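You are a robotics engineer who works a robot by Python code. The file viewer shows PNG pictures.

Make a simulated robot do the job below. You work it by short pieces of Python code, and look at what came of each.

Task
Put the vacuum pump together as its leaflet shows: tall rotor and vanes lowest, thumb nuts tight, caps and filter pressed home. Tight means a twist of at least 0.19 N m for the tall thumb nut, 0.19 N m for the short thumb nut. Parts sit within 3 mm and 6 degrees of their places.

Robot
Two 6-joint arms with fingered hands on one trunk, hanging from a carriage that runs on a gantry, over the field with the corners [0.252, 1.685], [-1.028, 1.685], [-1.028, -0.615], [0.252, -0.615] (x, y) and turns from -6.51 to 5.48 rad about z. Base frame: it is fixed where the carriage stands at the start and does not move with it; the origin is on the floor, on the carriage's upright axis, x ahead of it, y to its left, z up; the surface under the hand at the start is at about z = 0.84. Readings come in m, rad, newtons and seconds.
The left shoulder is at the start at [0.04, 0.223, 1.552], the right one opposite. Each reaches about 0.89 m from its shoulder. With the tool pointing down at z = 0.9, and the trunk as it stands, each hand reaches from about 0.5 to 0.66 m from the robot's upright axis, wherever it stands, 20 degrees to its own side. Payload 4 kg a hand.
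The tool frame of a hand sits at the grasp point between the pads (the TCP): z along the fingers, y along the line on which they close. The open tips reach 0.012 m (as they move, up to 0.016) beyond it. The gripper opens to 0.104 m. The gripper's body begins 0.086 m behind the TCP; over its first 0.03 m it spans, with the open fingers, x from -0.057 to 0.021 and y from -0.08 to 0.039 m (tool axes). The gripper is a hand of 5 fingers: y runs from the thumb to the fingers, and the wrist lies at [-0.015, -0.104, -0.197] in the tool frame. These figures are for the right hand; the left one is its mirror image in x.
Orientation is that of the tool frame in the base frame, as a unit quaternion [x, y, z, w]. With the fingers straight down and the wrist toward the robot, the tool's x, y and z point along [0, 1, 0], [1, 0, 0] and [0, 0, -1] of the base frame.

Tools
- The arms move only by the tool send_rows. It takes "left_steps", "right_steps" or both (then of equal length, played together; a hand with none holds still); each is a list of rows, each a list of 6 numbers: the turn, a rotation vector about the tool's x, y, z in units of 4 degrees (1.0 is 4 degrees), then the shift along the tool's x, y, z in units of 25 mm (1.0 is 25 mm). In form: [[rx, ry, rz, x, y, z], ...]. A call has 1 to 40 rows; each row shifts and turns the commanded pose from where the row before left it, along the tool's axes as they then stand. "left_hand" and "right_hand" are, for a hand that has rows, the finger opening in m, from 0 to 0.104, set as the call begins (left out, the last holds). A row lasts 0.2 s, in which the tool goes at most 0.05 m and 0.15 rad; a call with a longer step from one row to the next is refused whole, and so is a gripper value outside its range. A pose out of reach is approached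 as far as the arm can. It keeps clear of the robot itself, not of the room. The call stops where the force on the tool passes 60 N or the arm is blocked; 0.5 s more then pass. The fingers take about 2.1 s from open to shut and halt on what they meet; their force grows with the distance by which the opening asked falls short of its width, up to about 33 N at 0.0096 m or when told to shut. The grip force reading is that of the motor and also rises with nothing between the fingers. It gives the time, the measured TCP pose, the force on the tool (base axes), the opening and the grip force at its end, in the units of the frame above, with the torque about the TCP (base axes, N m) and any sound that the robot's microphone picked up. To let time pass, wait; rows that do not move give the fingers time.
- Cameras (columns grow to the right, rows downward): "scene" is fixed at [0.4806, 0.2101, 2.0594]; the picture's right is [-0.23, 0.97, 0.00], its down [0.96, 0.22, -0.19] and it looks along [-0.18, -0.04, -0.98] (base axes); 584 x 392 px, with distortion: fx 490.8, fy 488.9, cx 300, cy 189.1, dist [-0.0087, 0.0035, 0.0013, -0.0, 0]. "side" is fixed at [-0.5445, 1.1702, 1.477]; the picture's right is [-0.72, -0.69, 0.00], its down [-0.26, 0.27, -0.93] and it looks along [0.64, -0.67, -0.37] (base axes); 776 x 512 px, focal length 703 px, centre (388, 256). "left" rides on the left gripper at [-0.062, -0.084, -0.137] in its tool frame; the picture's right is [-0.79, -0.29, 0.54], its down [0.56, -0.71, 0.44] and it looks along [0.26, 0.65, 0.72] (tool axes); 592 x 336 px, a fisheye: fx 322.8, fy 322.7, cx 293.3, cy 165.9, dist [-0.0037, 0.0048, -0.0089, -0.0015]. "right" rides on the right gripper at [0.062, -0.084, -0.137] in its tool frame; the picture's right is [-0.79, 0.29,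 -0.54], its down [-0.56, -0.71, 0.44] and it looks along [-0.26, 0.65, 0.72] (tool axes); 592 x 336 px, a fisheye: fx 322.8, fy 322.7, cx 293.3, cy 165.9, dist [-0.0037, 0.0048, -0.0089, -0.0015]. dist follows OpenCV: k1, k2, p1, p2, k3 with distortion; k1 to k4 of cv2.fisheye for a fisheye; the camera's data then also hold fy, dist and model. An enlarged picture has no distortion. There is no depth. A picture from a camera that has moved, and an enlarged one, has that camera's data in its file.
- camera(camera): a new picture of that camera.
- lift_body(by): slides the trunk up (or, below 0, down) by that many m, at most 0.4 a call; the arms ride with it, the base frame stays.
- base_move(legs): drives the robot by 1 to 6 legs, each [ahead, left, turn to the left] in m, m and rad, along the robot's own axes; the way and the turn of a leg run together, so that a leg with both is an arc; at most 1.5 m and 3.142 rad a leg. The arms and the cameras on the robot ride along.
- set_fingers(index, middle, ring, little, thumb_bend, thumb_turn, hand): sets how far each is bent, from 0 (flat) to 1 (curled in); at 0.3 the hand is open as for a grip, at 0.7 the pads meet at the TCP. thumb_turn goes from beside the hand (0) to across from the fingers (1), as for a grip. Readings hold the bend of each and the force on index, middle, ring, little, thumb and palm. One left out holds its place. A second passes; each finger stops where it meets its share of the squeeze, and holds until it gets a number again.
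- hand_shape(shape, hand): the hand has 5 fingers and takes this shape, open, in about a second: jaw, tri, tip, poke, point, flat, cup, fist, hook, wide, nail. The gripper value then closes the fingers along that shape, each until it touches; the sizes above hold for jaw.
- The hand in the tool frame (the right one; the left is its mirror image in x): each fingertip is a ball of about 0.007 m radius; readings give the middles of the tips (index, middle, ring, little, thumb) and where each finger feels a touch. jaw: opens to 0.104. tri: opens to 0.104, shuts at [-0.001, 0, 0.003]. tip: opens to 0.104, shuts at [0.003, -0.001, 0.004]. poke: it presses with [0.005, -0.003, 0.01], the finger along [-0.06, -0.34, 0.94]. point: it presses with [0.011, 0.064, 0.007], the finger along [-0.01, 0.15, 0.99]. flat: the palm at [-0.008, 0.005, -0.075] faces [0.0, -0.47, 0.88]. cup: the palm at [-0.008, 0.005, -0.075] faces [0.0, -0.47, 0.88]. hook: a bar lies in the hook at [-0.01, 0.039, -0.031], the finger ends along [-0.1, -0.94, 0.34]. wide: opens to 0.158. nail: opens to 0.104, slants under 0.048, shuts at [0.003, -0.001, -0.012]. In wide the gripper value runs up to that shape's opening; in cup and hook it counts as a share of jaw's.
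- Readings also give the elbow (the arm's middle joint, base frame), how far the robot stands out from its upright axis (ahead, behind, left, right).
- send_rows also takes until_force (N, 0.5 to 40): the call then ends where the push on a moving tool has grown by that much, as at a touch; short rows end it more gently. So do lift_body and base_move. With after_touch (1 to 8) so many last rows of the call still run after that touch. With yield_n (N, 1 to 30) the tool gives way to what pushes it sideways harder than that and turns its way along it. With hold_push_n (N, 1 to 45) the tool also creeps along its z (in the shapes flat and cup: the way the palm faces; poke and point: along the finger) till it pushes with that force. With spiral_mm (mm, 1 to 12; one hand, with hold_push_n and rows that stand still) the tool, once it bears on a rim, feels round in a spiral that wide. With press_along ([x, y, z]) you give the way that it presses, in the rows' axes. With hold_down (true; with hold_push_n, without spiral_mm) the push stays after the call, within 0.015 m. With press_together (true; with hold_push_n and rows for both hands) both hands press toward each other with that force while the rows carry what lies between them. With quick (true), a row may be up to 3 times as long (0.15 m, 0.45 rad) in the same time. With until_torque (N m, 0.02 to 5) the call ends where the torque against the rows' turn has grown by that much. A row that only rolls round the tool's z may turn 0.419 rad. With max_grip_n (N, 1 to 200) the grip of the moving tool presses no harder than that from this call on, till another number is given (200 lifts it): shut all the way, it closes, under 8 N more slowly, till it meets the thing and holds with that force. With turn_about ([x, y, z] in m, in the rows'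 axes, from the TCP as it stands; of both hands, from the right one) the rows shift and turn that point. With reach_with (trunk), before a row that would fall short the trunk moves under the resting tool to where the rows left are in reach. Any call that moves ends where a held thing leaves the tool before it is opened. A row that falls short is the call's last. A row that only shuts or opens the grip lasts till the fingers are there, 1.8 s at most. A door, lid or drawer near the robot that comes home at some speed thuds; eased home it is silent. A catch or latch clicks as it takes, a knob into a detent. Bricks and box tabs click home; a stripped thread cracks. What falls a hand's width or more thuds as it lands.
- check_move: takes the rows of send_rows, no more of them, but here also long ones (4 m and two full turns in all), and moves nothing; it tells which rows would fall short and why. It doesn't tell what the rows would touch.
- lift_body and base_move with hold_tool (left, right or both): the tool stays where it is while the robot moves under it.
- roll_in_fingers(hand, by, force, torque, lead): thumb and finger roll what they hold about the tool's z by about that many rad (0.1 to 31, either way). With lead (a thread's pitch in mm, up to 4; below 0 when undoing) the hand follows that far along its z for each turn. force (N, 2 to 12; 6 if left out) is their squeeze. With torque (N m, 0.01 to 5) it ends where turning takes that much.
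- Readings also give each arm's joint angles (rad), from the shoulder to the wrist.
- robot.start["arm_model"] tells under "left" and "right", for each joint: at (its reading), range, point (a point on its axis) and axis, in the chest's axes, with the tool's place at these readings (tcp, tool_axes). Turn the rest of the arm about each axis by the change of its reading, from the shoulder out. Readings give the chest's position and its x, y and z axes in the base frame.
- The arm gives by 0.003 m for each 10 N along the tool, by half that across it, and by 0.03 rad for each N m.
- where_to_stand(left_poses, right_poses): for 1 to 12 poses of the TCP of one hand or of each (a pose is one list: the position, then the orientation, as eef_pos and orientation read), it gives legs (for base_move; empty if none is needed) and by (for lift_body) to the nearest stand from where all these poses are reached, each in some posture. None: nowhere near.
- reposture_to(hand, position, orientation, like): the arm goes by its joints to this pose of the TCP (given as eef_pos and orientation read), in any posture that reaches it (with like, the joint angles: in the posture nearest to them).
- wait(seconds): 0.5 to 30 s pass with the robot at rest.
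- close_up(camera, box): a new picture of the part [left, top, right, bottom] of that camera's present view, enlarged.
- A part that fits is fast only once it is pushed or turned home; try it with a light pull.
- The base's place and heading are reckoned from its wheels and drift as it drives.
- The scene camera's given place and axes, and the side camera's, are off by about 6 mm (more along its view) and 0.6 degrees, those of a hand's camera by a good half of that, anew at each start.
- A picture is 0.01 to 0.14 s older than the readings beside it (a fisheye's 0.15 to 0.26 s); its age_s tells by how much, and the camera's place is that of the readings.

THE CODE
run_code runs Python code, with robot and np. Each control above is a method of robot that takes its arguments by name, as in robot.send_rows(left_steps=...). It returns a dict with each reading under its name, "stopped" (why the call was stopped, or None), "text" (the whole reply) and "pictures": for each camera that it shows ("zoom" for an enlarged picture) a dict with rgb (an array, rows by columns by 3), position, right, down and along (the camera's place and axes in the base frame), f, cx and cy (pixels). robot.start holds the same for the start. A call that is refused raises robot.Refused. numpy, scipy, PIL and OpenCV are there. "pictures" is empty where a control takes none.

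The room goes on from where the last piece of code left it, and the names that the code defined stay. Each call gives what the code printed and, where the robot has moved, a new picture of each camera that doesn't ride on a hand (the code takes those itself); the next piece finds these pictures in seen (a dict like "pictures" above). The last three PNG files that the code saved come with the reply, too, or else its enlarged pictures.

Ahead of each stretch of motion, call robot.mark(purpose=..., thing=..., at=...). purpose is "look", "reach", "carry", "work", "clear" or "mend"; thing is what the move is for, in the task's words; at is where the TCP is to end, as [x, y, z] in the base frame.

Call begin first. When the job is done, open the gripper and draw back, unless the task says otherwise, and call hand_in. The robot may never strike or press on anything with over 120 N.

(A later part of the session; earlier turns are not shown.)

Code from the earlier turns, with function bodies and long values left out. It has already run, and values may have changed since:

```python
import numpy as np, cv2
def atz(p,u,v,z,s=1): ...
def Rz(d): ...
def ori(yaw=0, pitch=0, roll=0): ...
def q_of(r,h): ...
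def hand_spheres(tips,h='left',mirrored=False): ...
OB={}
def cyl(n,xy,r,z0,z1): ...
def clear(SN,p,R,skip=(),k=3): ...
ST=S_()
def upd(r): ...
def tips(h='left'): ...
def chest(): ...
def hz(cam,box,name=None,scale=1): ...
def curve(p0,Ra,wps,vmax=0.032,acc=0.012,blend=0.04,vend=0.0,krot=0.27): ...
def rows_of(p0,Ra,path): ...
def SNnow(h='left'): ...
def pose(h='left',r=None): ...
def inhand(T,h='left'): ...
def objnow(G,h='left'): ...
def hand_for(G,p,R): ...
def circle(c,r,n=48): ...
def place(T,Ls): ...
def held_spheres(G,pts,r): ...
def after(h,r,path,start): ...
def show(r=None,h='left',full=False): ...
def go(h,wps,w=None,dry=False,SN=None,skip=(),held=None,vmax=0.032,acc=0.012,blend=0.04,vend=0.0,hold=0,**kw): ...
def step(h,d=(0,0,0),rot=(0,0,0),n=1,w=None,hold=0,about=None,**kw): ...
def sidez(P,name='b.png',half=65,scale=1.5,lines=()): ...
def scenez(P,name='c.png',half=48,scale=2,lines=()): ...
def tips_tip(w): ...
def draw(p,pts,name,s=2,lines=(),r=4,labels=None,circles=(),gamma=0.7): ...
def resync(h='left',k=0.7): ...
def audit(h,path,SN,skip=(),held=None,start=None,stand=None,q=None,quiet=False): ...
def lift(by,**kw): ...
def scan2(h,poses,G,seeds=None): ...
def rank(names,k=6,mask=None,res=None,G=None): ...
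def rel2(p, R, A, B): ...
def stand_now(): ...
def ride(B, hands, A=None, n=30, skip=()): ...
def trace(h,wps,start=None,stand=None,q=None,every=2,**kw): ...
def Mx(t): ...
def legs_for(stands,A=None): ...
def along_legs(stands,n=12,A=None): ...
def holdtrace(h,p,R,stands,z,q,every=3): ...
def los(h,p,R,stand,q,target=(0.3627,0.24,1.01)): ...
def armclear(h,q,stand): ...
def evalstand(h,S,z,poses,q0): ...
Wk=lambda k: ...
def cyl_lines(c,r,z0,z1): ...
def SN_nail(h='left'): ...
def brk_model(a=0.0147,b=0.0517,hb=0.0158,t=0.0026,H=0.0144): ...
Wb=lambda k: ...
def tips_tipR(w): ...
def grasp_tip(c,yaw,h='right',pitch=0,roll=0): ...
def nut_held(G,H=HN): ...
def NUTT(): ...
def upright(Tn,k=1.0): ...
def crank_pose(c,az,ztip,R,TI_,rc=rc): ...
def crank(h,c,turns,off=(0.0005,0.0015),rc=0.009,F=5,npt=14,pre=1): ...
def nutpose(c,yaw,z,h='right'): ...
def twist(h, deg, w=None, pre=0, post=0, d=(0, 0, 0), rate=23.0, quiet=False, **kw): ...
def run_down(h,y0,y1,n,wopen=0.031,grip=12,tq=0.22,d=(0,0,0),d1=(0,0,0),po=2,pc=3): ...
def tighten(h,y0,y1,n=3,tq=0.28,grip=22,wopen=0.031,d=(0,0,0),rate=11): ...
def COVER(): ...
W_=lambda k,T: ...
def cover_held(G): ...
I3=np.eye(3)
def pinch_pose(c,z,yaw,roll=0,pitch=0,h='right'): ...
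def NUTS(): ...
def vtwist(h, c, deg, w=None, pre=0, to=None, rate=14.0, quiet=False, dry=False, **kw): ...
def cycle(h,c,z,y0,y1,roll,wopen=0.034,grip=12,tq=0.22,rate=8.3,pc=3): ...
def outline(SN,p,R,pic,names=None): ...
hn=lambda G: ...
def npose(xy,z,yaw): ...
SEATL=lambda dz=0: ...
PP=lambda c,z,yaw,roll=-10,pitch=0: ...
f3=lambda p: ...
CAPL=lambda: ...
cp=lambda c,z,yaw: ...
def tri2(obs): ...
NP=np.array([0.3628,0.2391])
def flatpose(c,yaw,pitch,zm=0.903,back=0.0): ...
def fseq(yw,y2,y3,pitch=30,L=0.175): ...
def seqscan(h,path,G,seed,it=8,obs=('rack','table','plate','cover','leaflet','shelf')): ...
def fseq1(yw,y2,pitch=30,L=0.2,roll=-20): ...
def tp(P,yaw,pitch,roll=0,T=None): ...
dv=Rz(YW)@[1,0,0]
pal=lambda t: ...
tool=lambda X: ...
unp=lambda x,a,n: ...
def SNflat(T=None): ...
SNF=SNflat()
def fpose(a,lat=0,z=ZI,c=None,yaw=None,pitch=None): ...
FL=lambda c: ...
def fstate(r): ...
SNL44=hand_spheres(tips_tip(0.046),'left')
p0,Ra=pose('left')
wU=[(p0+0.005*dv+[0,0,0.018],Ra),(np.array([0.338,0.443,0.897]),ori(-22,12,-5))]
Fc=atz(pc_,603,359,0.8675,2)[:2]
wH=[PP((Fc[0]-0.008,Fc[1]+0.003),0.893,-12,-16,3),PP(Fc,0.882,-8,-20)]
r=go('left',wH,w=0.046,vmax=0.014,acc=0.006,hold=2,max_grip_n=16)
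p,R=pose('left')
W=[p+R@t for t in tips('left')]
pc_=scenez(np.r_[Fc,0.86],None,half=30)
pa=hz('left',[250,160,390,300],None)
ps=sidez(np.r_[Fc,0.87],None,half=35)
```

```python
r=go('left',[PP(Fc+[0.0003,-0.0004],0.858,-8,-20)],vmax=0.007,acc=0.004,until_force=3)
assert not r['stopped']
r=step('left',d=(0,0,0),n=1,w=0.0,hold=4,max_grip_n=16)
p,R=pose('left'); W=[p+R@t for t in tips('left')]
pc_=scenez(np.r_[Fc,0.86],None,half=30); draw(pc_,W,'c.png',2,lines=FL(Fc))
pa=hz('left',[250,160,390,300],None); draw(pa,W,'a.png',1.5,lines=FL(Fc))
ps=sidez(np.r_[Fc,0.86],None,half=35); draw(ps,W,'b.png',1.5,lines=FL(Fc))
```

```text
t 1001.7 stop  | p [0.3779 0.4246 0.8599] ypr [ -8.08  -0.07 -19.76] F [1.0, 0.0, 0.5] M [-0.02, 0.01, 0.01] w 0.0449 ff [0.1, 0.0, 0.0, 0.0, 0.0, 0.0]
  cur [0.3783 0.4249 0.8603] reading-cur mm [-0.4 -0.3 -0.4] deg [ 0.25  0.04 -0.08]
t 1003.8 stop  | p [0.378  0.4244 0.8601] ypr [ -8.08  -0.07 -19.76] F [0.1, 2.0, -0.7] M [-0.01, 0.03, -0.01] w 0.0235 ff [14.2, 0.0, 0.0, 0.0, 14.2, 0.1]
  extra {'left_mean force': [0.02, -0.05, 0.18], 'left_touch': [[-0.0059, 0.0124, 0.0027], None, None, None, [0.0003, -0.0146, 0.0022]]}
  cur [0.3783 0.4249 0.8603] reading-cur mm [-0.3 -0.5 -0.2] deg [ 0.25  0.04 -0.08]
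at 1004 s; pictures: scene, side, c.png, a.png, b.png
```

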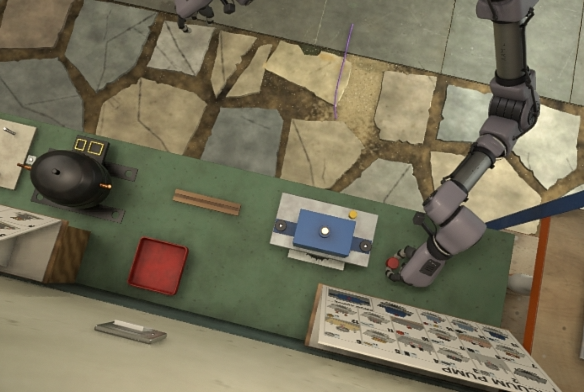

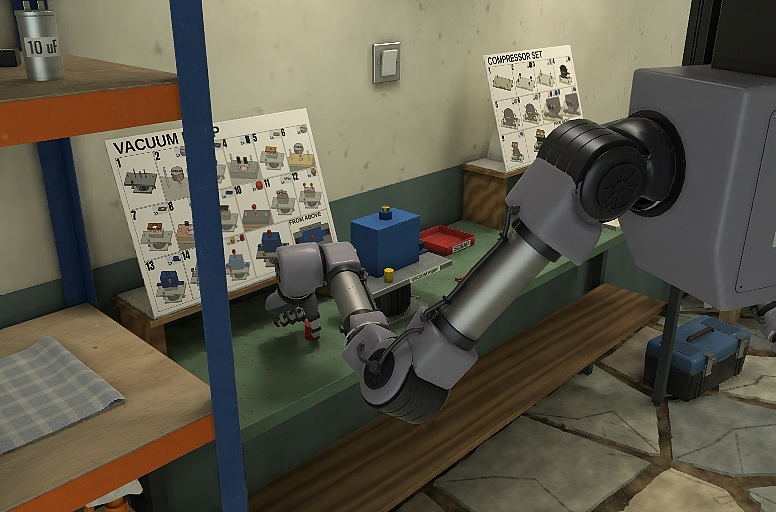

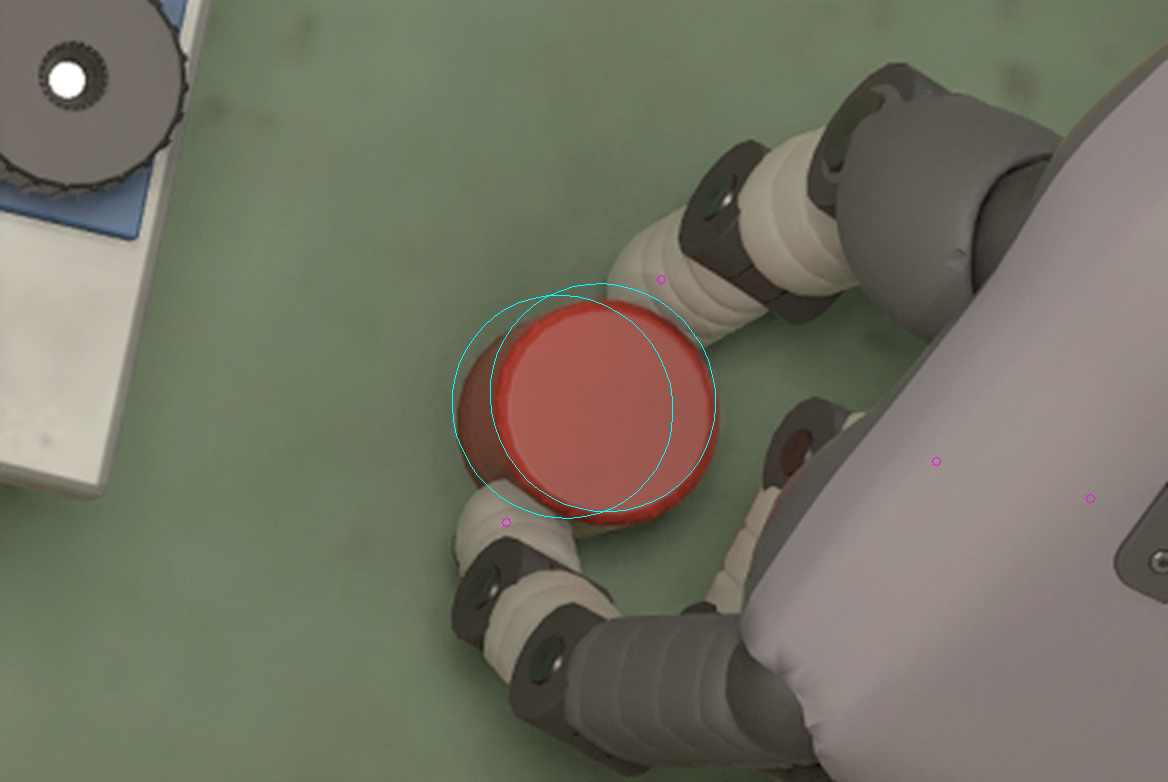

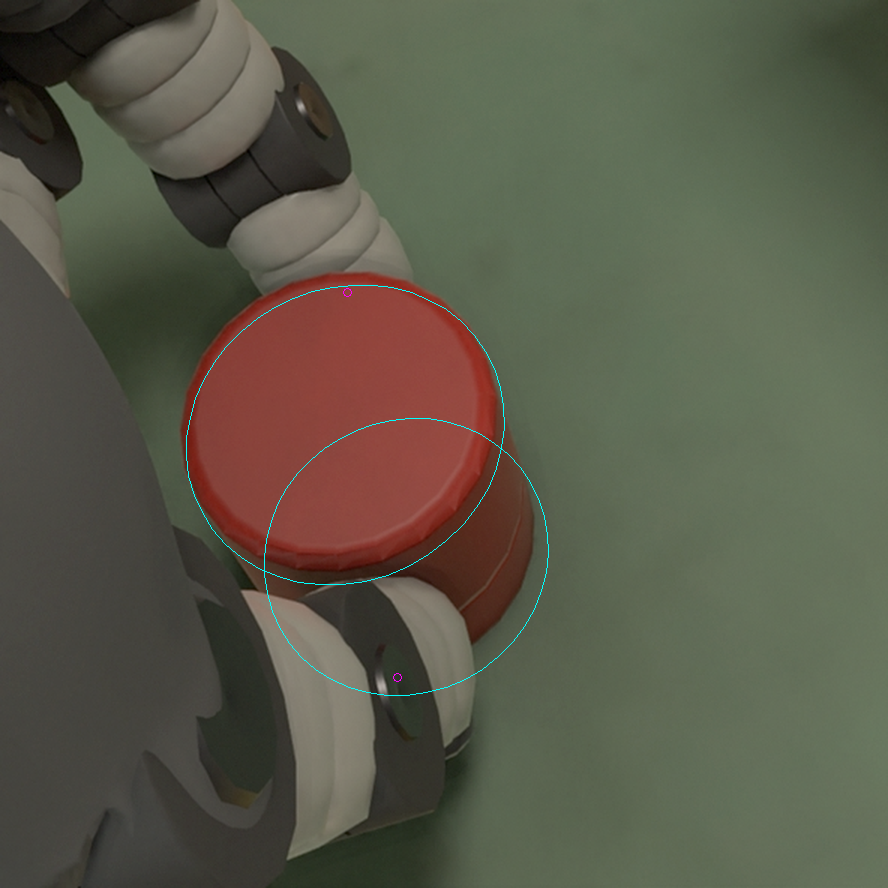

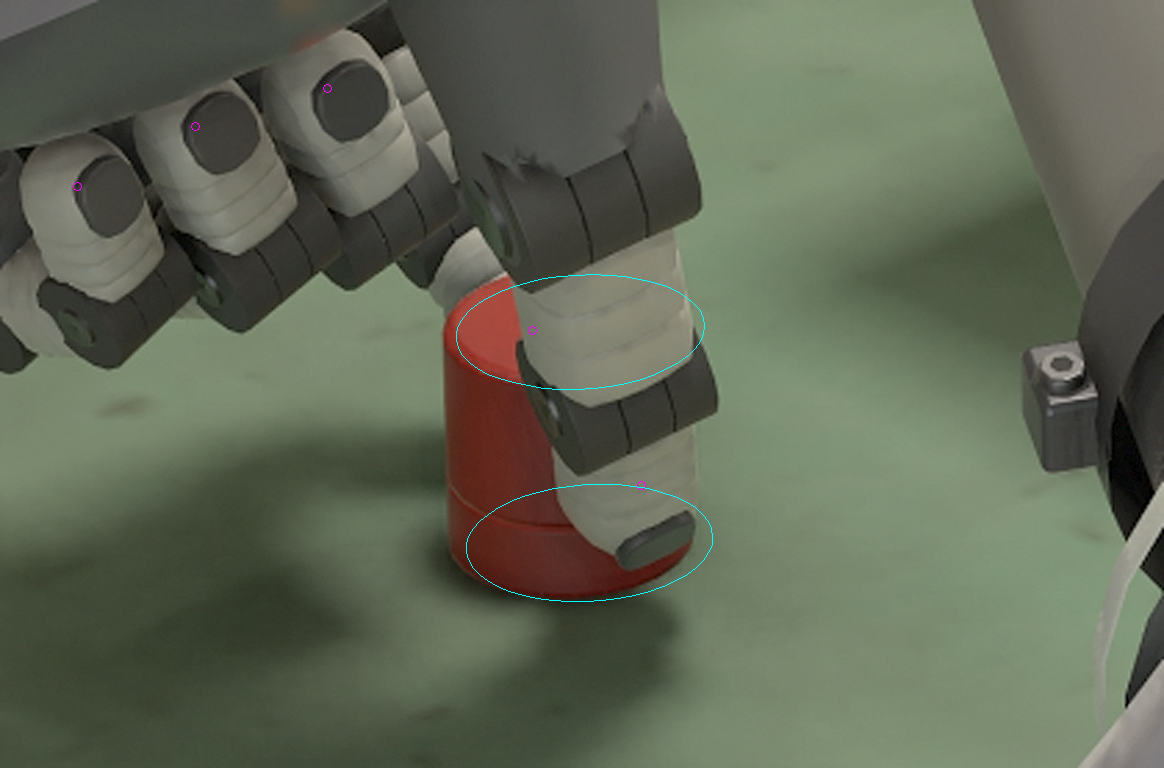

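```python
Fg=atz(pc_,608,412,0.8675,2)[:2]; print(Fg)
GF=inhand((np.r_[Fg,0.8405],I3)); OB.pop('filter')
FILT=lambda: [circle([0,0,0.027],0.014),circle([0,0,0],0.014)]
heldF=held_spheres(GF,[(0.008*np.cos(a),0.008*np.sin(a),z) for a in np.linspace(0,6.28,9) for z in (0.006,0.021)],0.006)
SNg=SNnow('left'); p,R=pose('left'); q=q_of(ST.last,'left'); c_,y_=chest()
UP=0.2
for dz in np.linspace(0.02,UP,7): print(round(dz,2),clear(SNg,p+[0,0,dz],R,k=2),armclear('left',q,(c_+[0,0,dz],y_)))
fp=lambda c,z,yaw: hand_for(GF,[c[0],c[1],z],Rz(yaw+8))
st2=(c_+[0,0,UP],y_); s2=(p+[0,0,UP],R)
wF=[fp((0.372,0.35),1.078,-9),fp((0.365,0.275),1.082,-10),fp(NP,1.073,-10)]
pth=curve(*s2,wF); audit('left',pth,SNg,held=heldF,start=s2,stand=st2,q=q)
q2=trace('left',wF+[fp(NP,1.05,-10)],start=s2,stand=st2,q=q)
print(clear(SNg,*fp(NP,1.05,-10)))
```

```text
[0.3777 0.4222]
0.02 [(28.0, 'table', 'tT'), (38.3, 'shelf', 'r0')] (97.7, 'rack', 'arm')
0.05 [(45.5, 'shelf', 'i1'), (47.5, 'leaflet', 'i1')] (97.7, 'rack', 'arm')
0.08 [(52.7, 'plate', 'iT'), (53.9, 'leaflet', 'i1')] (97.7, 'rack', 'arm')
0.11 [(59.4, 'plate', 'iT'), (61.2, 'flange', 'iT')] (97.7, 'rack', 'arm')
0.14 [(70.6, 'nutSL', 'iT'), (71.8, 'leaflet', 'i1')] (97.7, 'rack', 'arm')
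0.17 [(80.8, 'leaflet', 'i1'), (88.4, 'nutSL', 'iT')] (97.7, 'rack', 'arm')
0.2 [(89.7, 'leaflet', 'i1'), (109.3, 'cover', 'iT')] (97.7, 'rack', 'arm')
rows 9 ik err 0.0000 margin 0.25 dq 0.10 sv 0.118@0 clear [(12.0, 'cnip', 'held', 8), (35.5, 'cover', 'held', 8), (90.2, 'leaflet', 'i1', 0), (98.6, 'nutSL', 'held', 1)] arm (101.3, 'rack', 'arm')
0 [0.378 0.42  1.063] [ -8.  -0. -20.] [ 0.12  0.62  1.72  0.68 -1.09  0.48] e 0.0000 m 0.79 sv 0.118 elbow [-0.02  0.59  1.2 ]
2 [0.375 0.383 1.082] [ -9.  -0. -20.] [ 0.18  0.53  1.77  0.59 -1.2   0.49] e 0.0000 m 0.70 sv 0.120 elbow [-0.01  0.56  1.18]
4 [0.37  0.328 1.099] [ -9.  -0. -20.] [ 0.26  0.36  1.8   0.45 -1.32  0.47] e 0.0000 m 0.53 sv 0.125 elbow [-0.01  0.5   1.17]
6 [0.365 0.271 1.099] [-10.  -0. -20.] [ 0.33  0.17  1.76  0.29 -1.37  0.42] e 0.0000 m 0.34 sv 0.133 elbow [-0.01  0.43  1.16]
8 [0.363 0.242 1.076] [-10.  -0. -20.] [ 0.34  0.08  1.68  0.2  -1.31  0.38] e 0.0000 m 0.25 sv 0.140 elbow [-0.02  0.4   1.16]
9 [0.363 0.242 1.07 ] [-10.  -0. -20.] [ 0.33  0.08  1.67  0.2  -1.29  0.38] e 0.0000 m 0.25 sv 0.141 elbow [-0.02  0.4   1.15]
[(-0.2, 'cnip', 'tT'), (20.5, 'cover', 'tT'), (107.4, 'leaflet', 'm1')]
at 1004 s; pictures: none, as the robot has not moved
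```

```python
robot.mark(purpose='carry',thing='filter',at=f3(fp(NP,1.053,-10)[0]))
r=lift(UP); assert not r['stopped'], r['stopped']
r=go('left',wF,vmax=0.028,acc=0.008,hold=2)
Tn=objnow(GF)
NIP=[circle(np.r_[NP,1.062],0.008),circle(np.r_[NP,1.053],0.013)]
LN=place(Tn,FILT())+NIP
pa=hz('left',[250,160,390,300],None); draw(pa,[],'a.png',1.5,lines=LN)
ps=sidez(np.r_[NP,1.075],'b.png',half=28,lines=LN)
pc_=scenez(np.r_[NP,1.07],'c.png',half=28,lines=LN)
```

```text
t 1006.9 stop  | p [0.3788 0.4244 1.0587] ypr [ -8.08  -0.07 -19.76] F [0.0, 0.1, 0.1] M [0.01, -0.03, -0.01] w 0.0235 ff [14.3, 0.1, 0.0, 0.0, 14.3, 0.0]
  extra {'left_touch': [[-0.0064, 0.0124, 0.0029], None, None, None, [-0.0009, -0.0141, 0.0035]]}
  chest (array([-0.2894,  0.25  ,  1.4692]), np.float64(-0.419493506166289)) reading-cur [ 0.5 -0.5 -1.6]
t 1009.5 stop  | p [0.3631 0.2414 1.0922] ypr [ -9.88   0.01 -20.02] F [0.2, 0.7, -0.6] M [0.03, -0.01, -0.04] w 0.0235 ff [14.3, 0.0, 0.0, 0.0, 14.3, 0.1]
  extra {'left_mean force': [-0.3, 0.38, -0.11], 'left_touch': [[-0.0058, 0.0135, 0.0035], None, None, None, [-0.001, -0.0145, 0.0039]]}
  cur [0.3634 0.2418 1.0928] reading-cur mm [-0.3 -0.4 -0.6] deg [-0.02 -0.01  0.12]
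at 1010 s; pictures: scene, side, a.png, b.png, c.png
```

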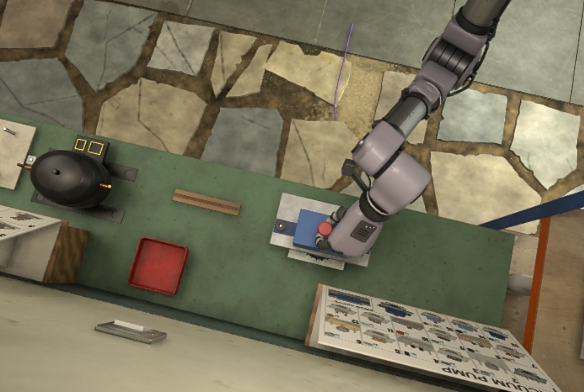

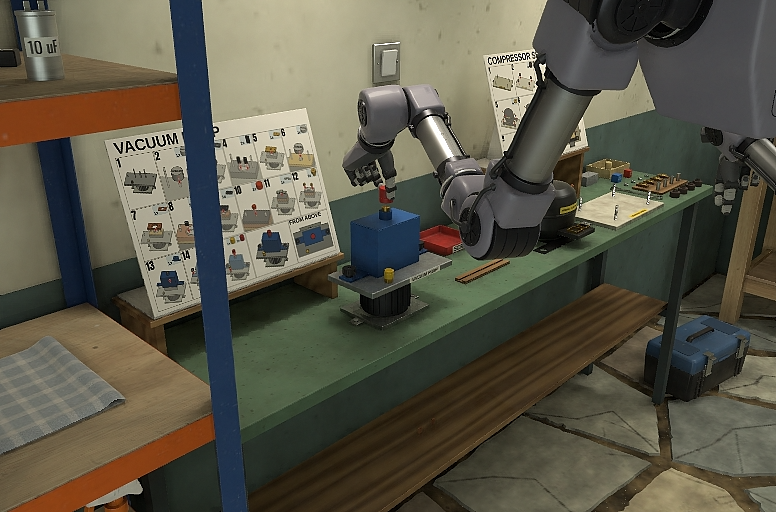

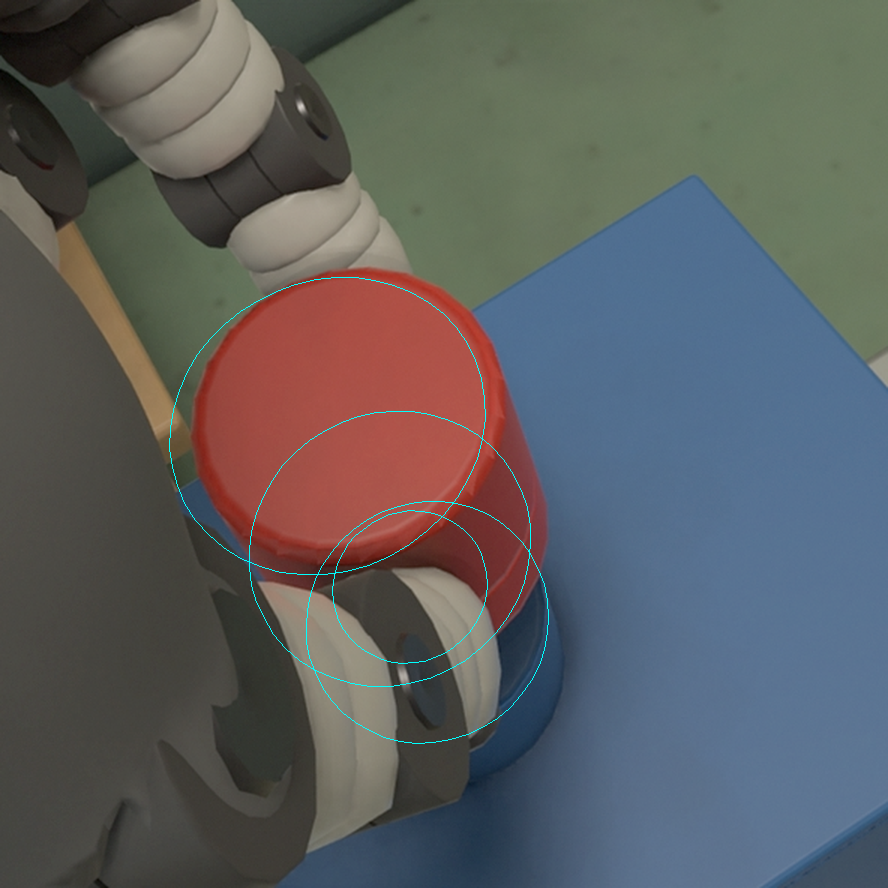

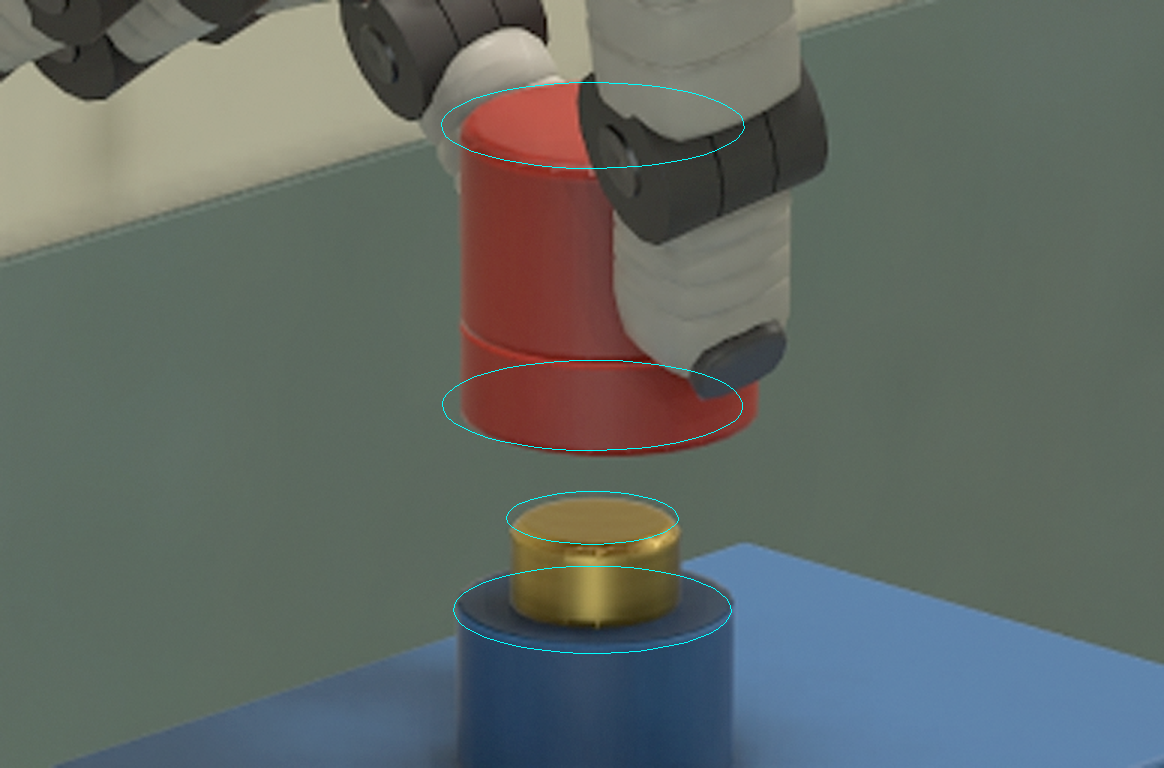

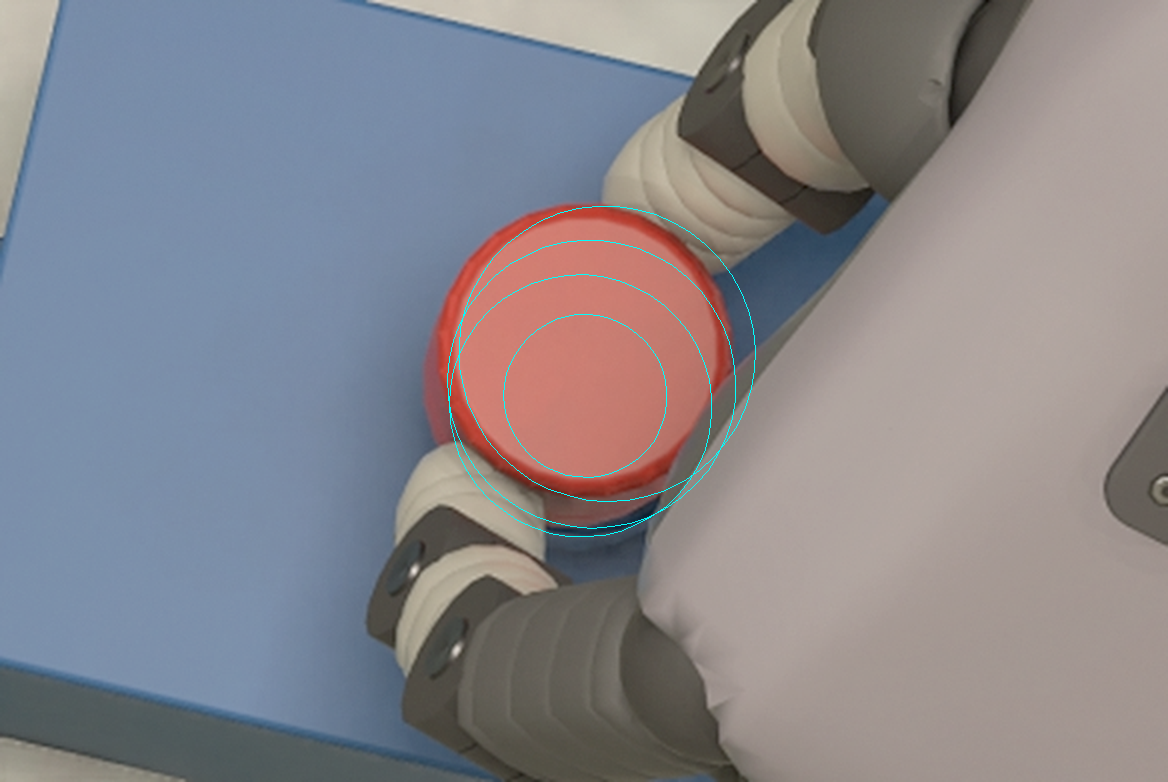

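```python
X,e=tri2([(ps,610,130,1.5),(pc_,585,350,2)]); print(X,e)
Xn,e=tri2([(ps,595,524,1.5),(pc_,585,396,2)]); print(Xn,e)
Tn=objnow(GF); dlt=X-[0,0,0.027]-Tn[0]; print(np.round(1000*dlt,1))
GF=inhand((X-[0,0,0.027],I3)); Rn=pose('left')[1]
fq=lambda z: hand_for(GF,[Xn[0],Xn[1],z],I3)
r=go('left',[fq(Xn[2]+0.0022)],vmax=0.004,acc=0.003,hold=1)
Tn=objnow(GF); NIP=[circle(Xn,0.008),circle(Xn-[0,0,0.0075],0.013)]
LN=place(Tn,FILT())+NIP
ps=sidez(np.r_[NP,1.075],'b.png',half=28,lines=LN)
pc_=scenez(np.r_[NP,1.07],'c.png',half=28,lines=LN)
```

```text
[0.3628 0.2369 1.0991] [array([-1.1,  0.1]), array([-0.6, -0.9])]
[0.3627 0.239  1.0614] [array([-0.9,  0.1]), array([-0.5, -0.8])]
[ 0.  -2.2 -0.9]
t 1010.7 stop  | p [0.3628 0.2446 1.0839] ypr [ -9.97   0.03 -20.03] F [0.0, 0.0, -0.4] M [0.01, 0.0, 0.0] w 0.0235 ff [14.3, 0.1, 0.0, 0.0, 14.3, 0.0]
  extra {'left_touch': [[-0.0063, 0.013, 0.0033], None, None, None, [-0.0014, -0.0146, 0.0032]]}
  cur [0.3633 0.2439 1.0843] reading-cur mm [-0.5  0.7 -0.4] deg [-0.04 -0.02  0.03]
at 1011 s; pictures: scene, side, b.png, c.png
```

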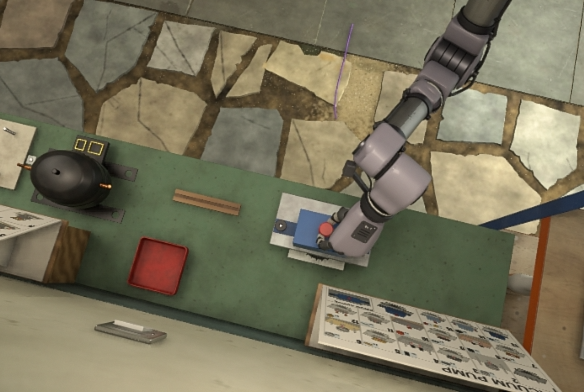

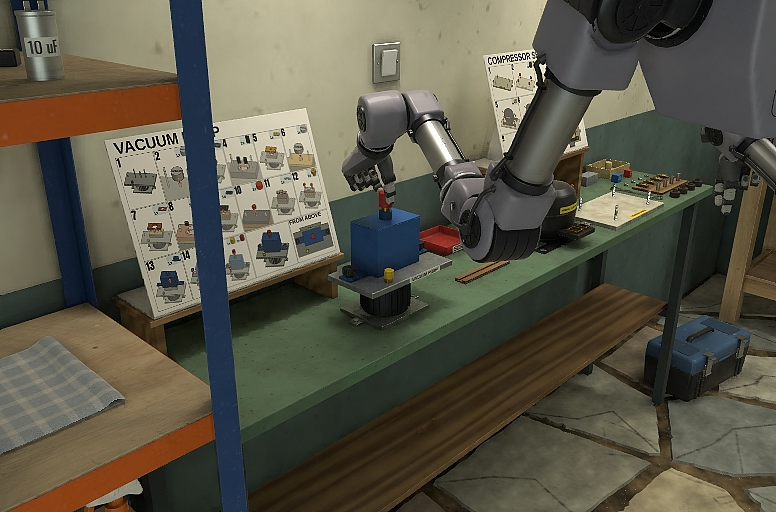

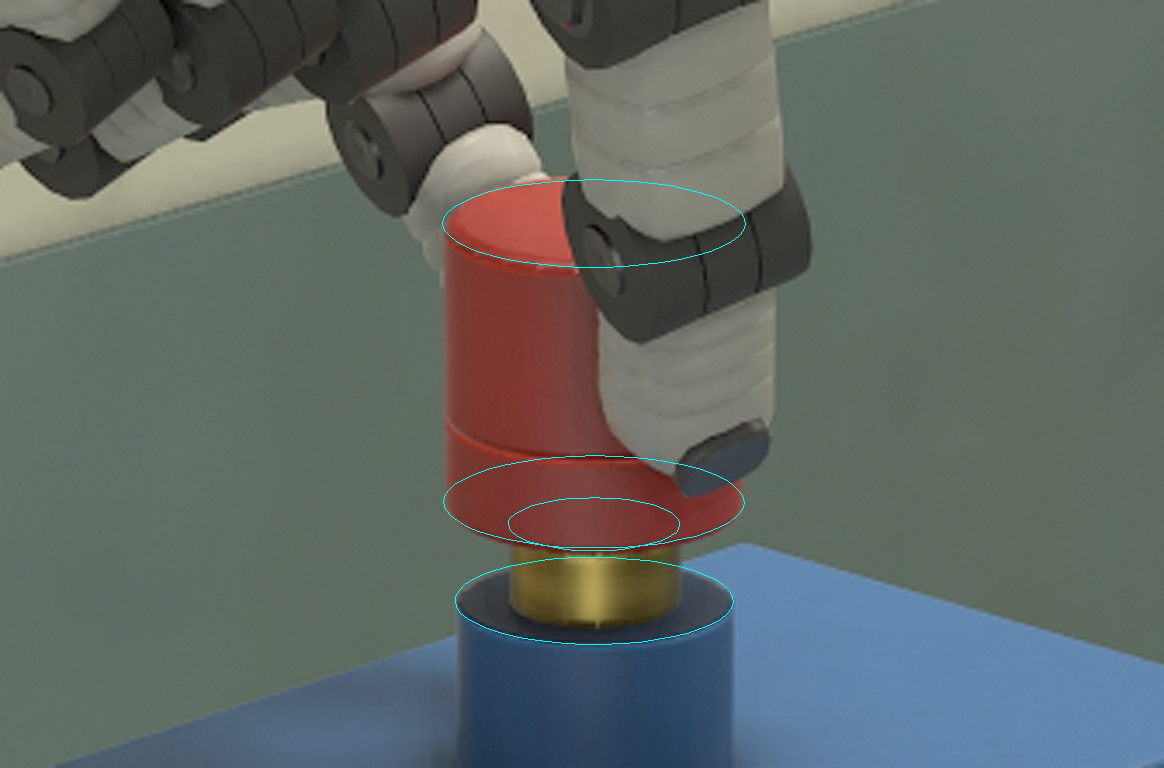

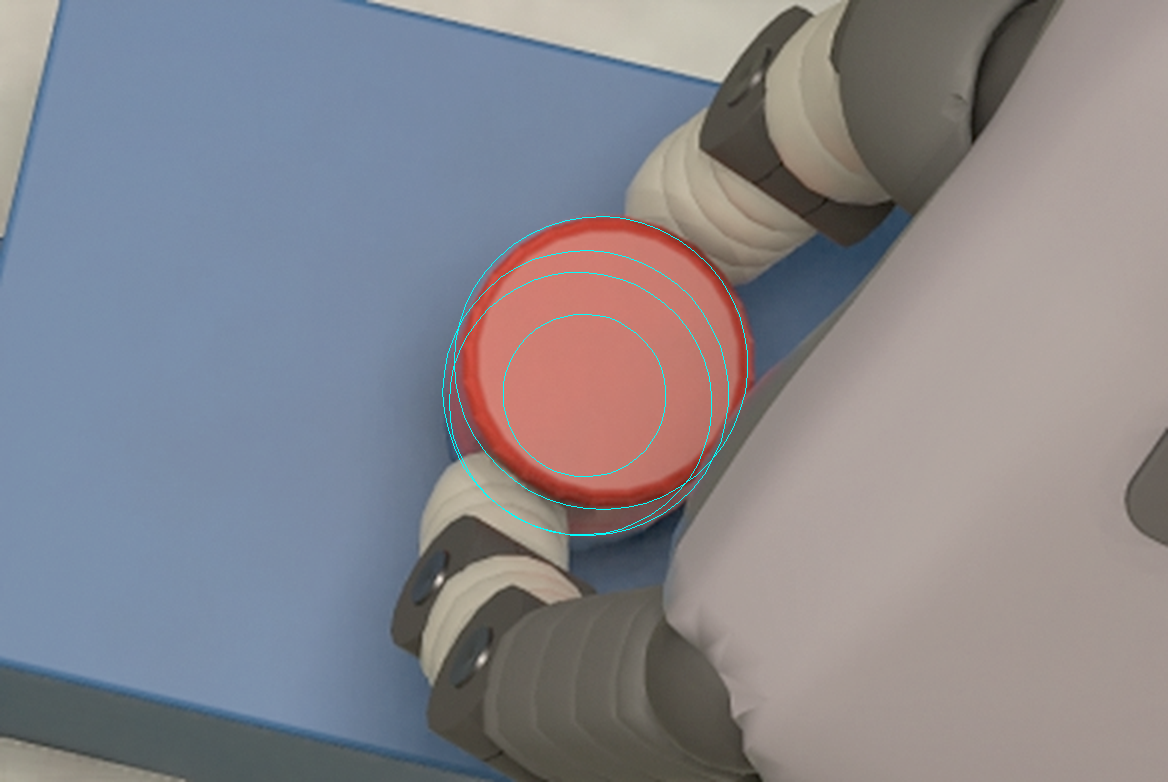

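```python
robot.mark(purpose='work',thing='filter',at=f3(fq(1.054)[0]))
st=pose('left'); path=[(st[0]+[0,-0.0003,-0.0013*i],st[1]) for i in range(1,13)]
r=upd(robot.send_rows(left_steps=rows_of(*st,path),until_force=13)); after('left',r,path,st)
print(r.get('heard'), objnow(GF)[0])
LN=[circle(np.r_[Xn[:2],1.054],0.014),circle(np.r_[Xn[:2],1.081],0.014)]
ps=sidez(np.r_[NP,1.07],'b.png',half=28,lines=LN)
pc_=scenez(np.r_[NP,1.07],'c.png',half=28,lines=LN)
```

```text
t 1013.3 stop  | p [0.3644 0.2436 1.0738] ypr [-10.02   0.13 -20.09] F [-1.7, 0.5, 9.8] M [-0.03, 0.04, -0.02] w 0.0234 ff [14.5, 0.0, 0.1, 0.1, 17.4, 0.0]
  extra {'left_touch': [[-0.0057, 0.013, 0.0025], None, None, None, [-0.0023, -0.014, 0.0031]]}
  cur [0.3633 0.2436 1.0687] reading-cur mm [ 1.1 -0.   5.1] deg [-0.11 -0.11 -0.02]
None [0.3627 0.2387 1.048 ]
at 1013 s; pictures: scene, side, b.png, c.png
```

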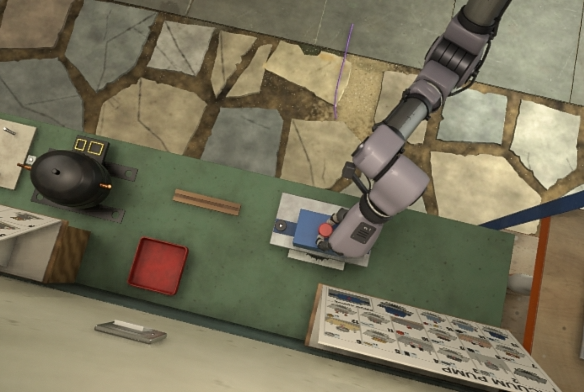

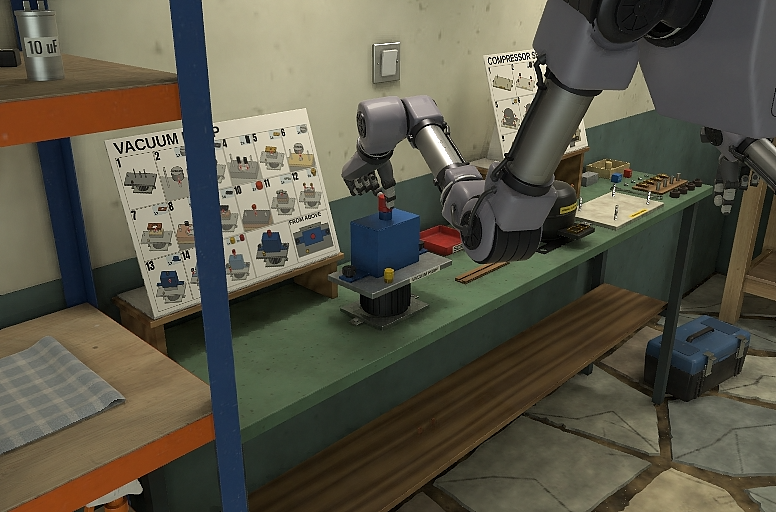

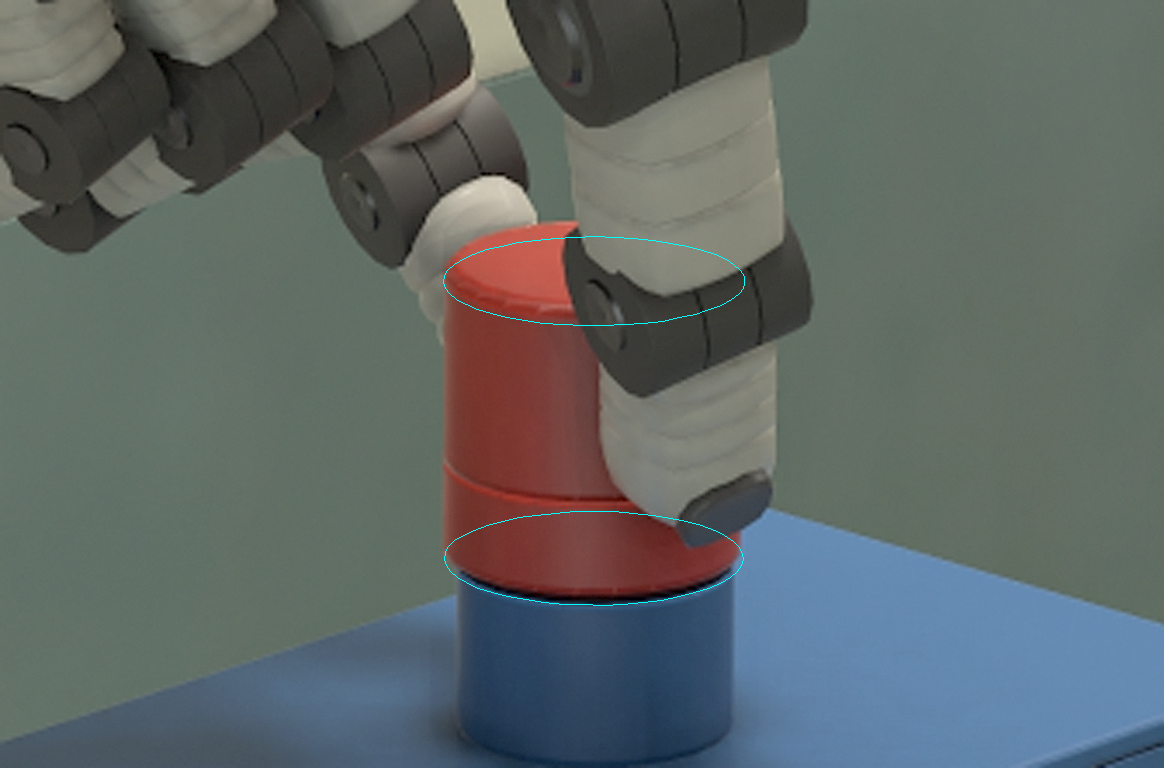

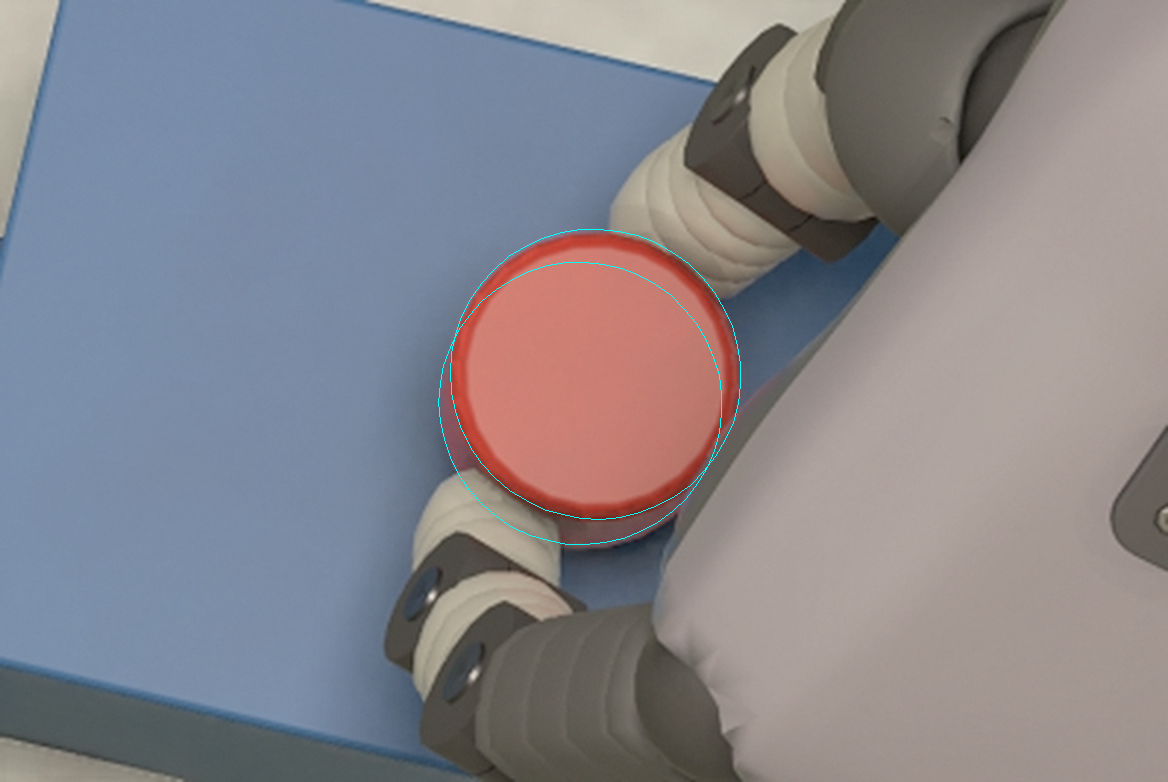

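```python
st=pose('left'); path=[(st[0]+[0,0,-0.001*i],st[1]) for i in range(1,6)]
r=upd(robot.send_rows(left_steps=rows_of(*st,path),until_force=9)); after('left',r,path,st)
print(r.get('heard'), objnow(GF)[0])
ps=sidez(np.r_[NP,1.07],'b.png',half=28,lines=LN)
```

```text
t 1014.4 stop  | p [0.3651 0.2446 1.0718] ypr [ -9.95   0.13 -20.26] F [-5.2, 0.7, 15.8] M [-0.05, 0.15, -0.07] w 0.024 ff [14.5, 0.1, 0.0, 0.0, 19.4, 0.1]
  extra {'left_touch': [[-0.0057, 0.0119, 0.0022], None, None, None, [-0.0024, -0.0145, 0.0031]], 'heard': 'snap'}
  cur [0.3633 0.2436 1.0637] reading-cur mm [1.8 1.  8.1] deg [-0.28 -0.08  0.05]
snap [0.3627 0.2387 1.043 ]
at 1014 s; pictures: scene, side, b.png
```

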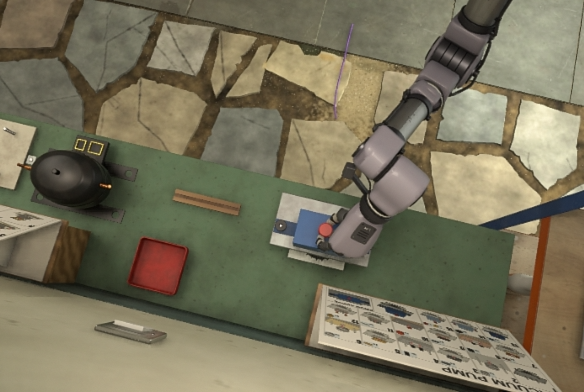

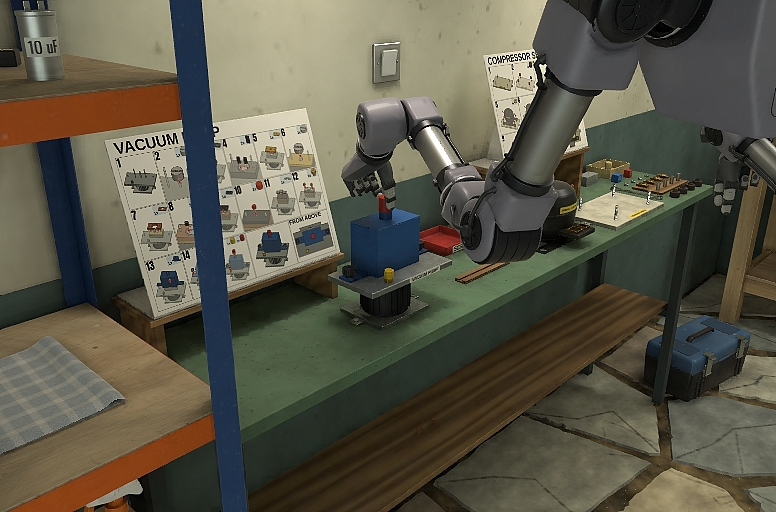

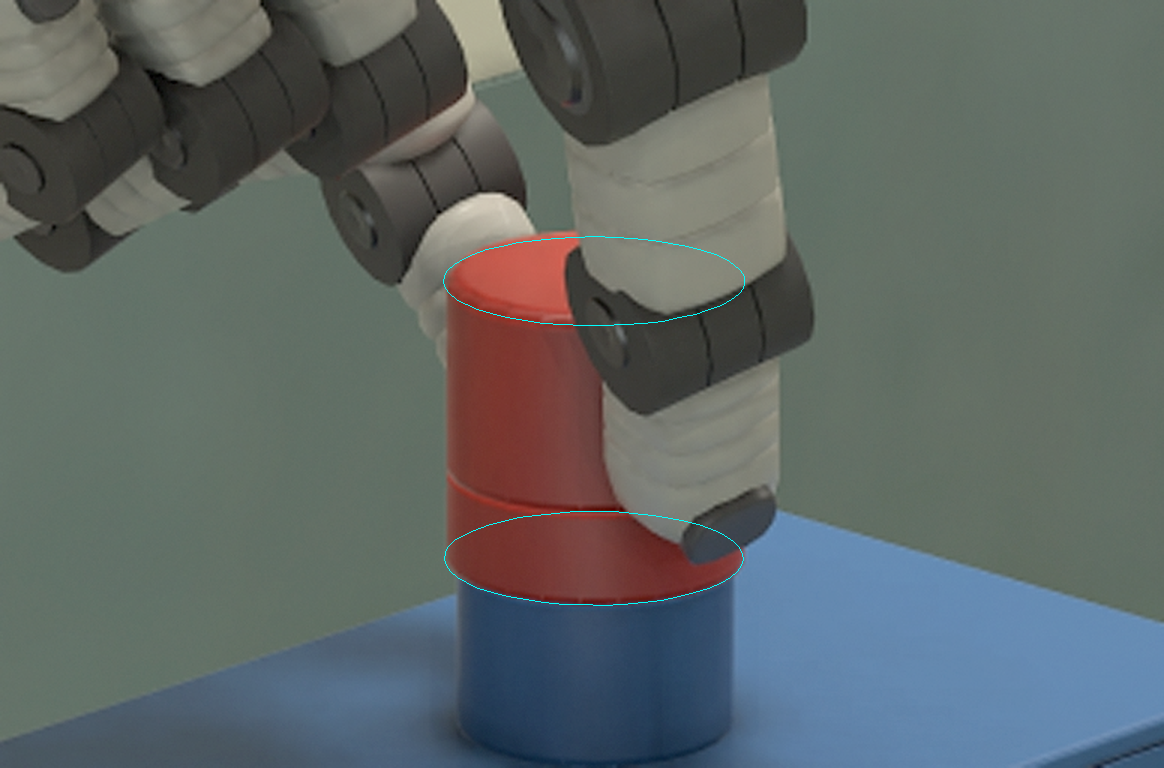

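```python
r=step('left',d=(0,0,0.0115),n=6,hold=2)
print(r.get('heard'))
ps=sidez(np.r_[NP,1.07],'b.png',half=28,lines=LN)
```

```text
t 1016.1 stop  | p [0.3632 0.2427 1.0734] ypr [ -9.75  -0.19 -19.88] F [1.5, 0.5, -3.1] M [0.04, 0.01, 0.07] w 0.0232 ff [14.8, 0.0, 0.1, 0.0, 13.7, 0.1]
  extra {'left_mean force': [0.85, 0.72, -1.6], 'left_touch': [[-0.0064, 0.0132, 0.0032], None, None, None, [-0.0001, -0.0143, 0.0027]]}
  cur [0.3633 0.2436 1.0752] reading-cur mm [-0.1 -0.9 -1.8] deg [0.15 0.16 0.25]
None
at 1016 s; pictures: scene, side, b.png
```

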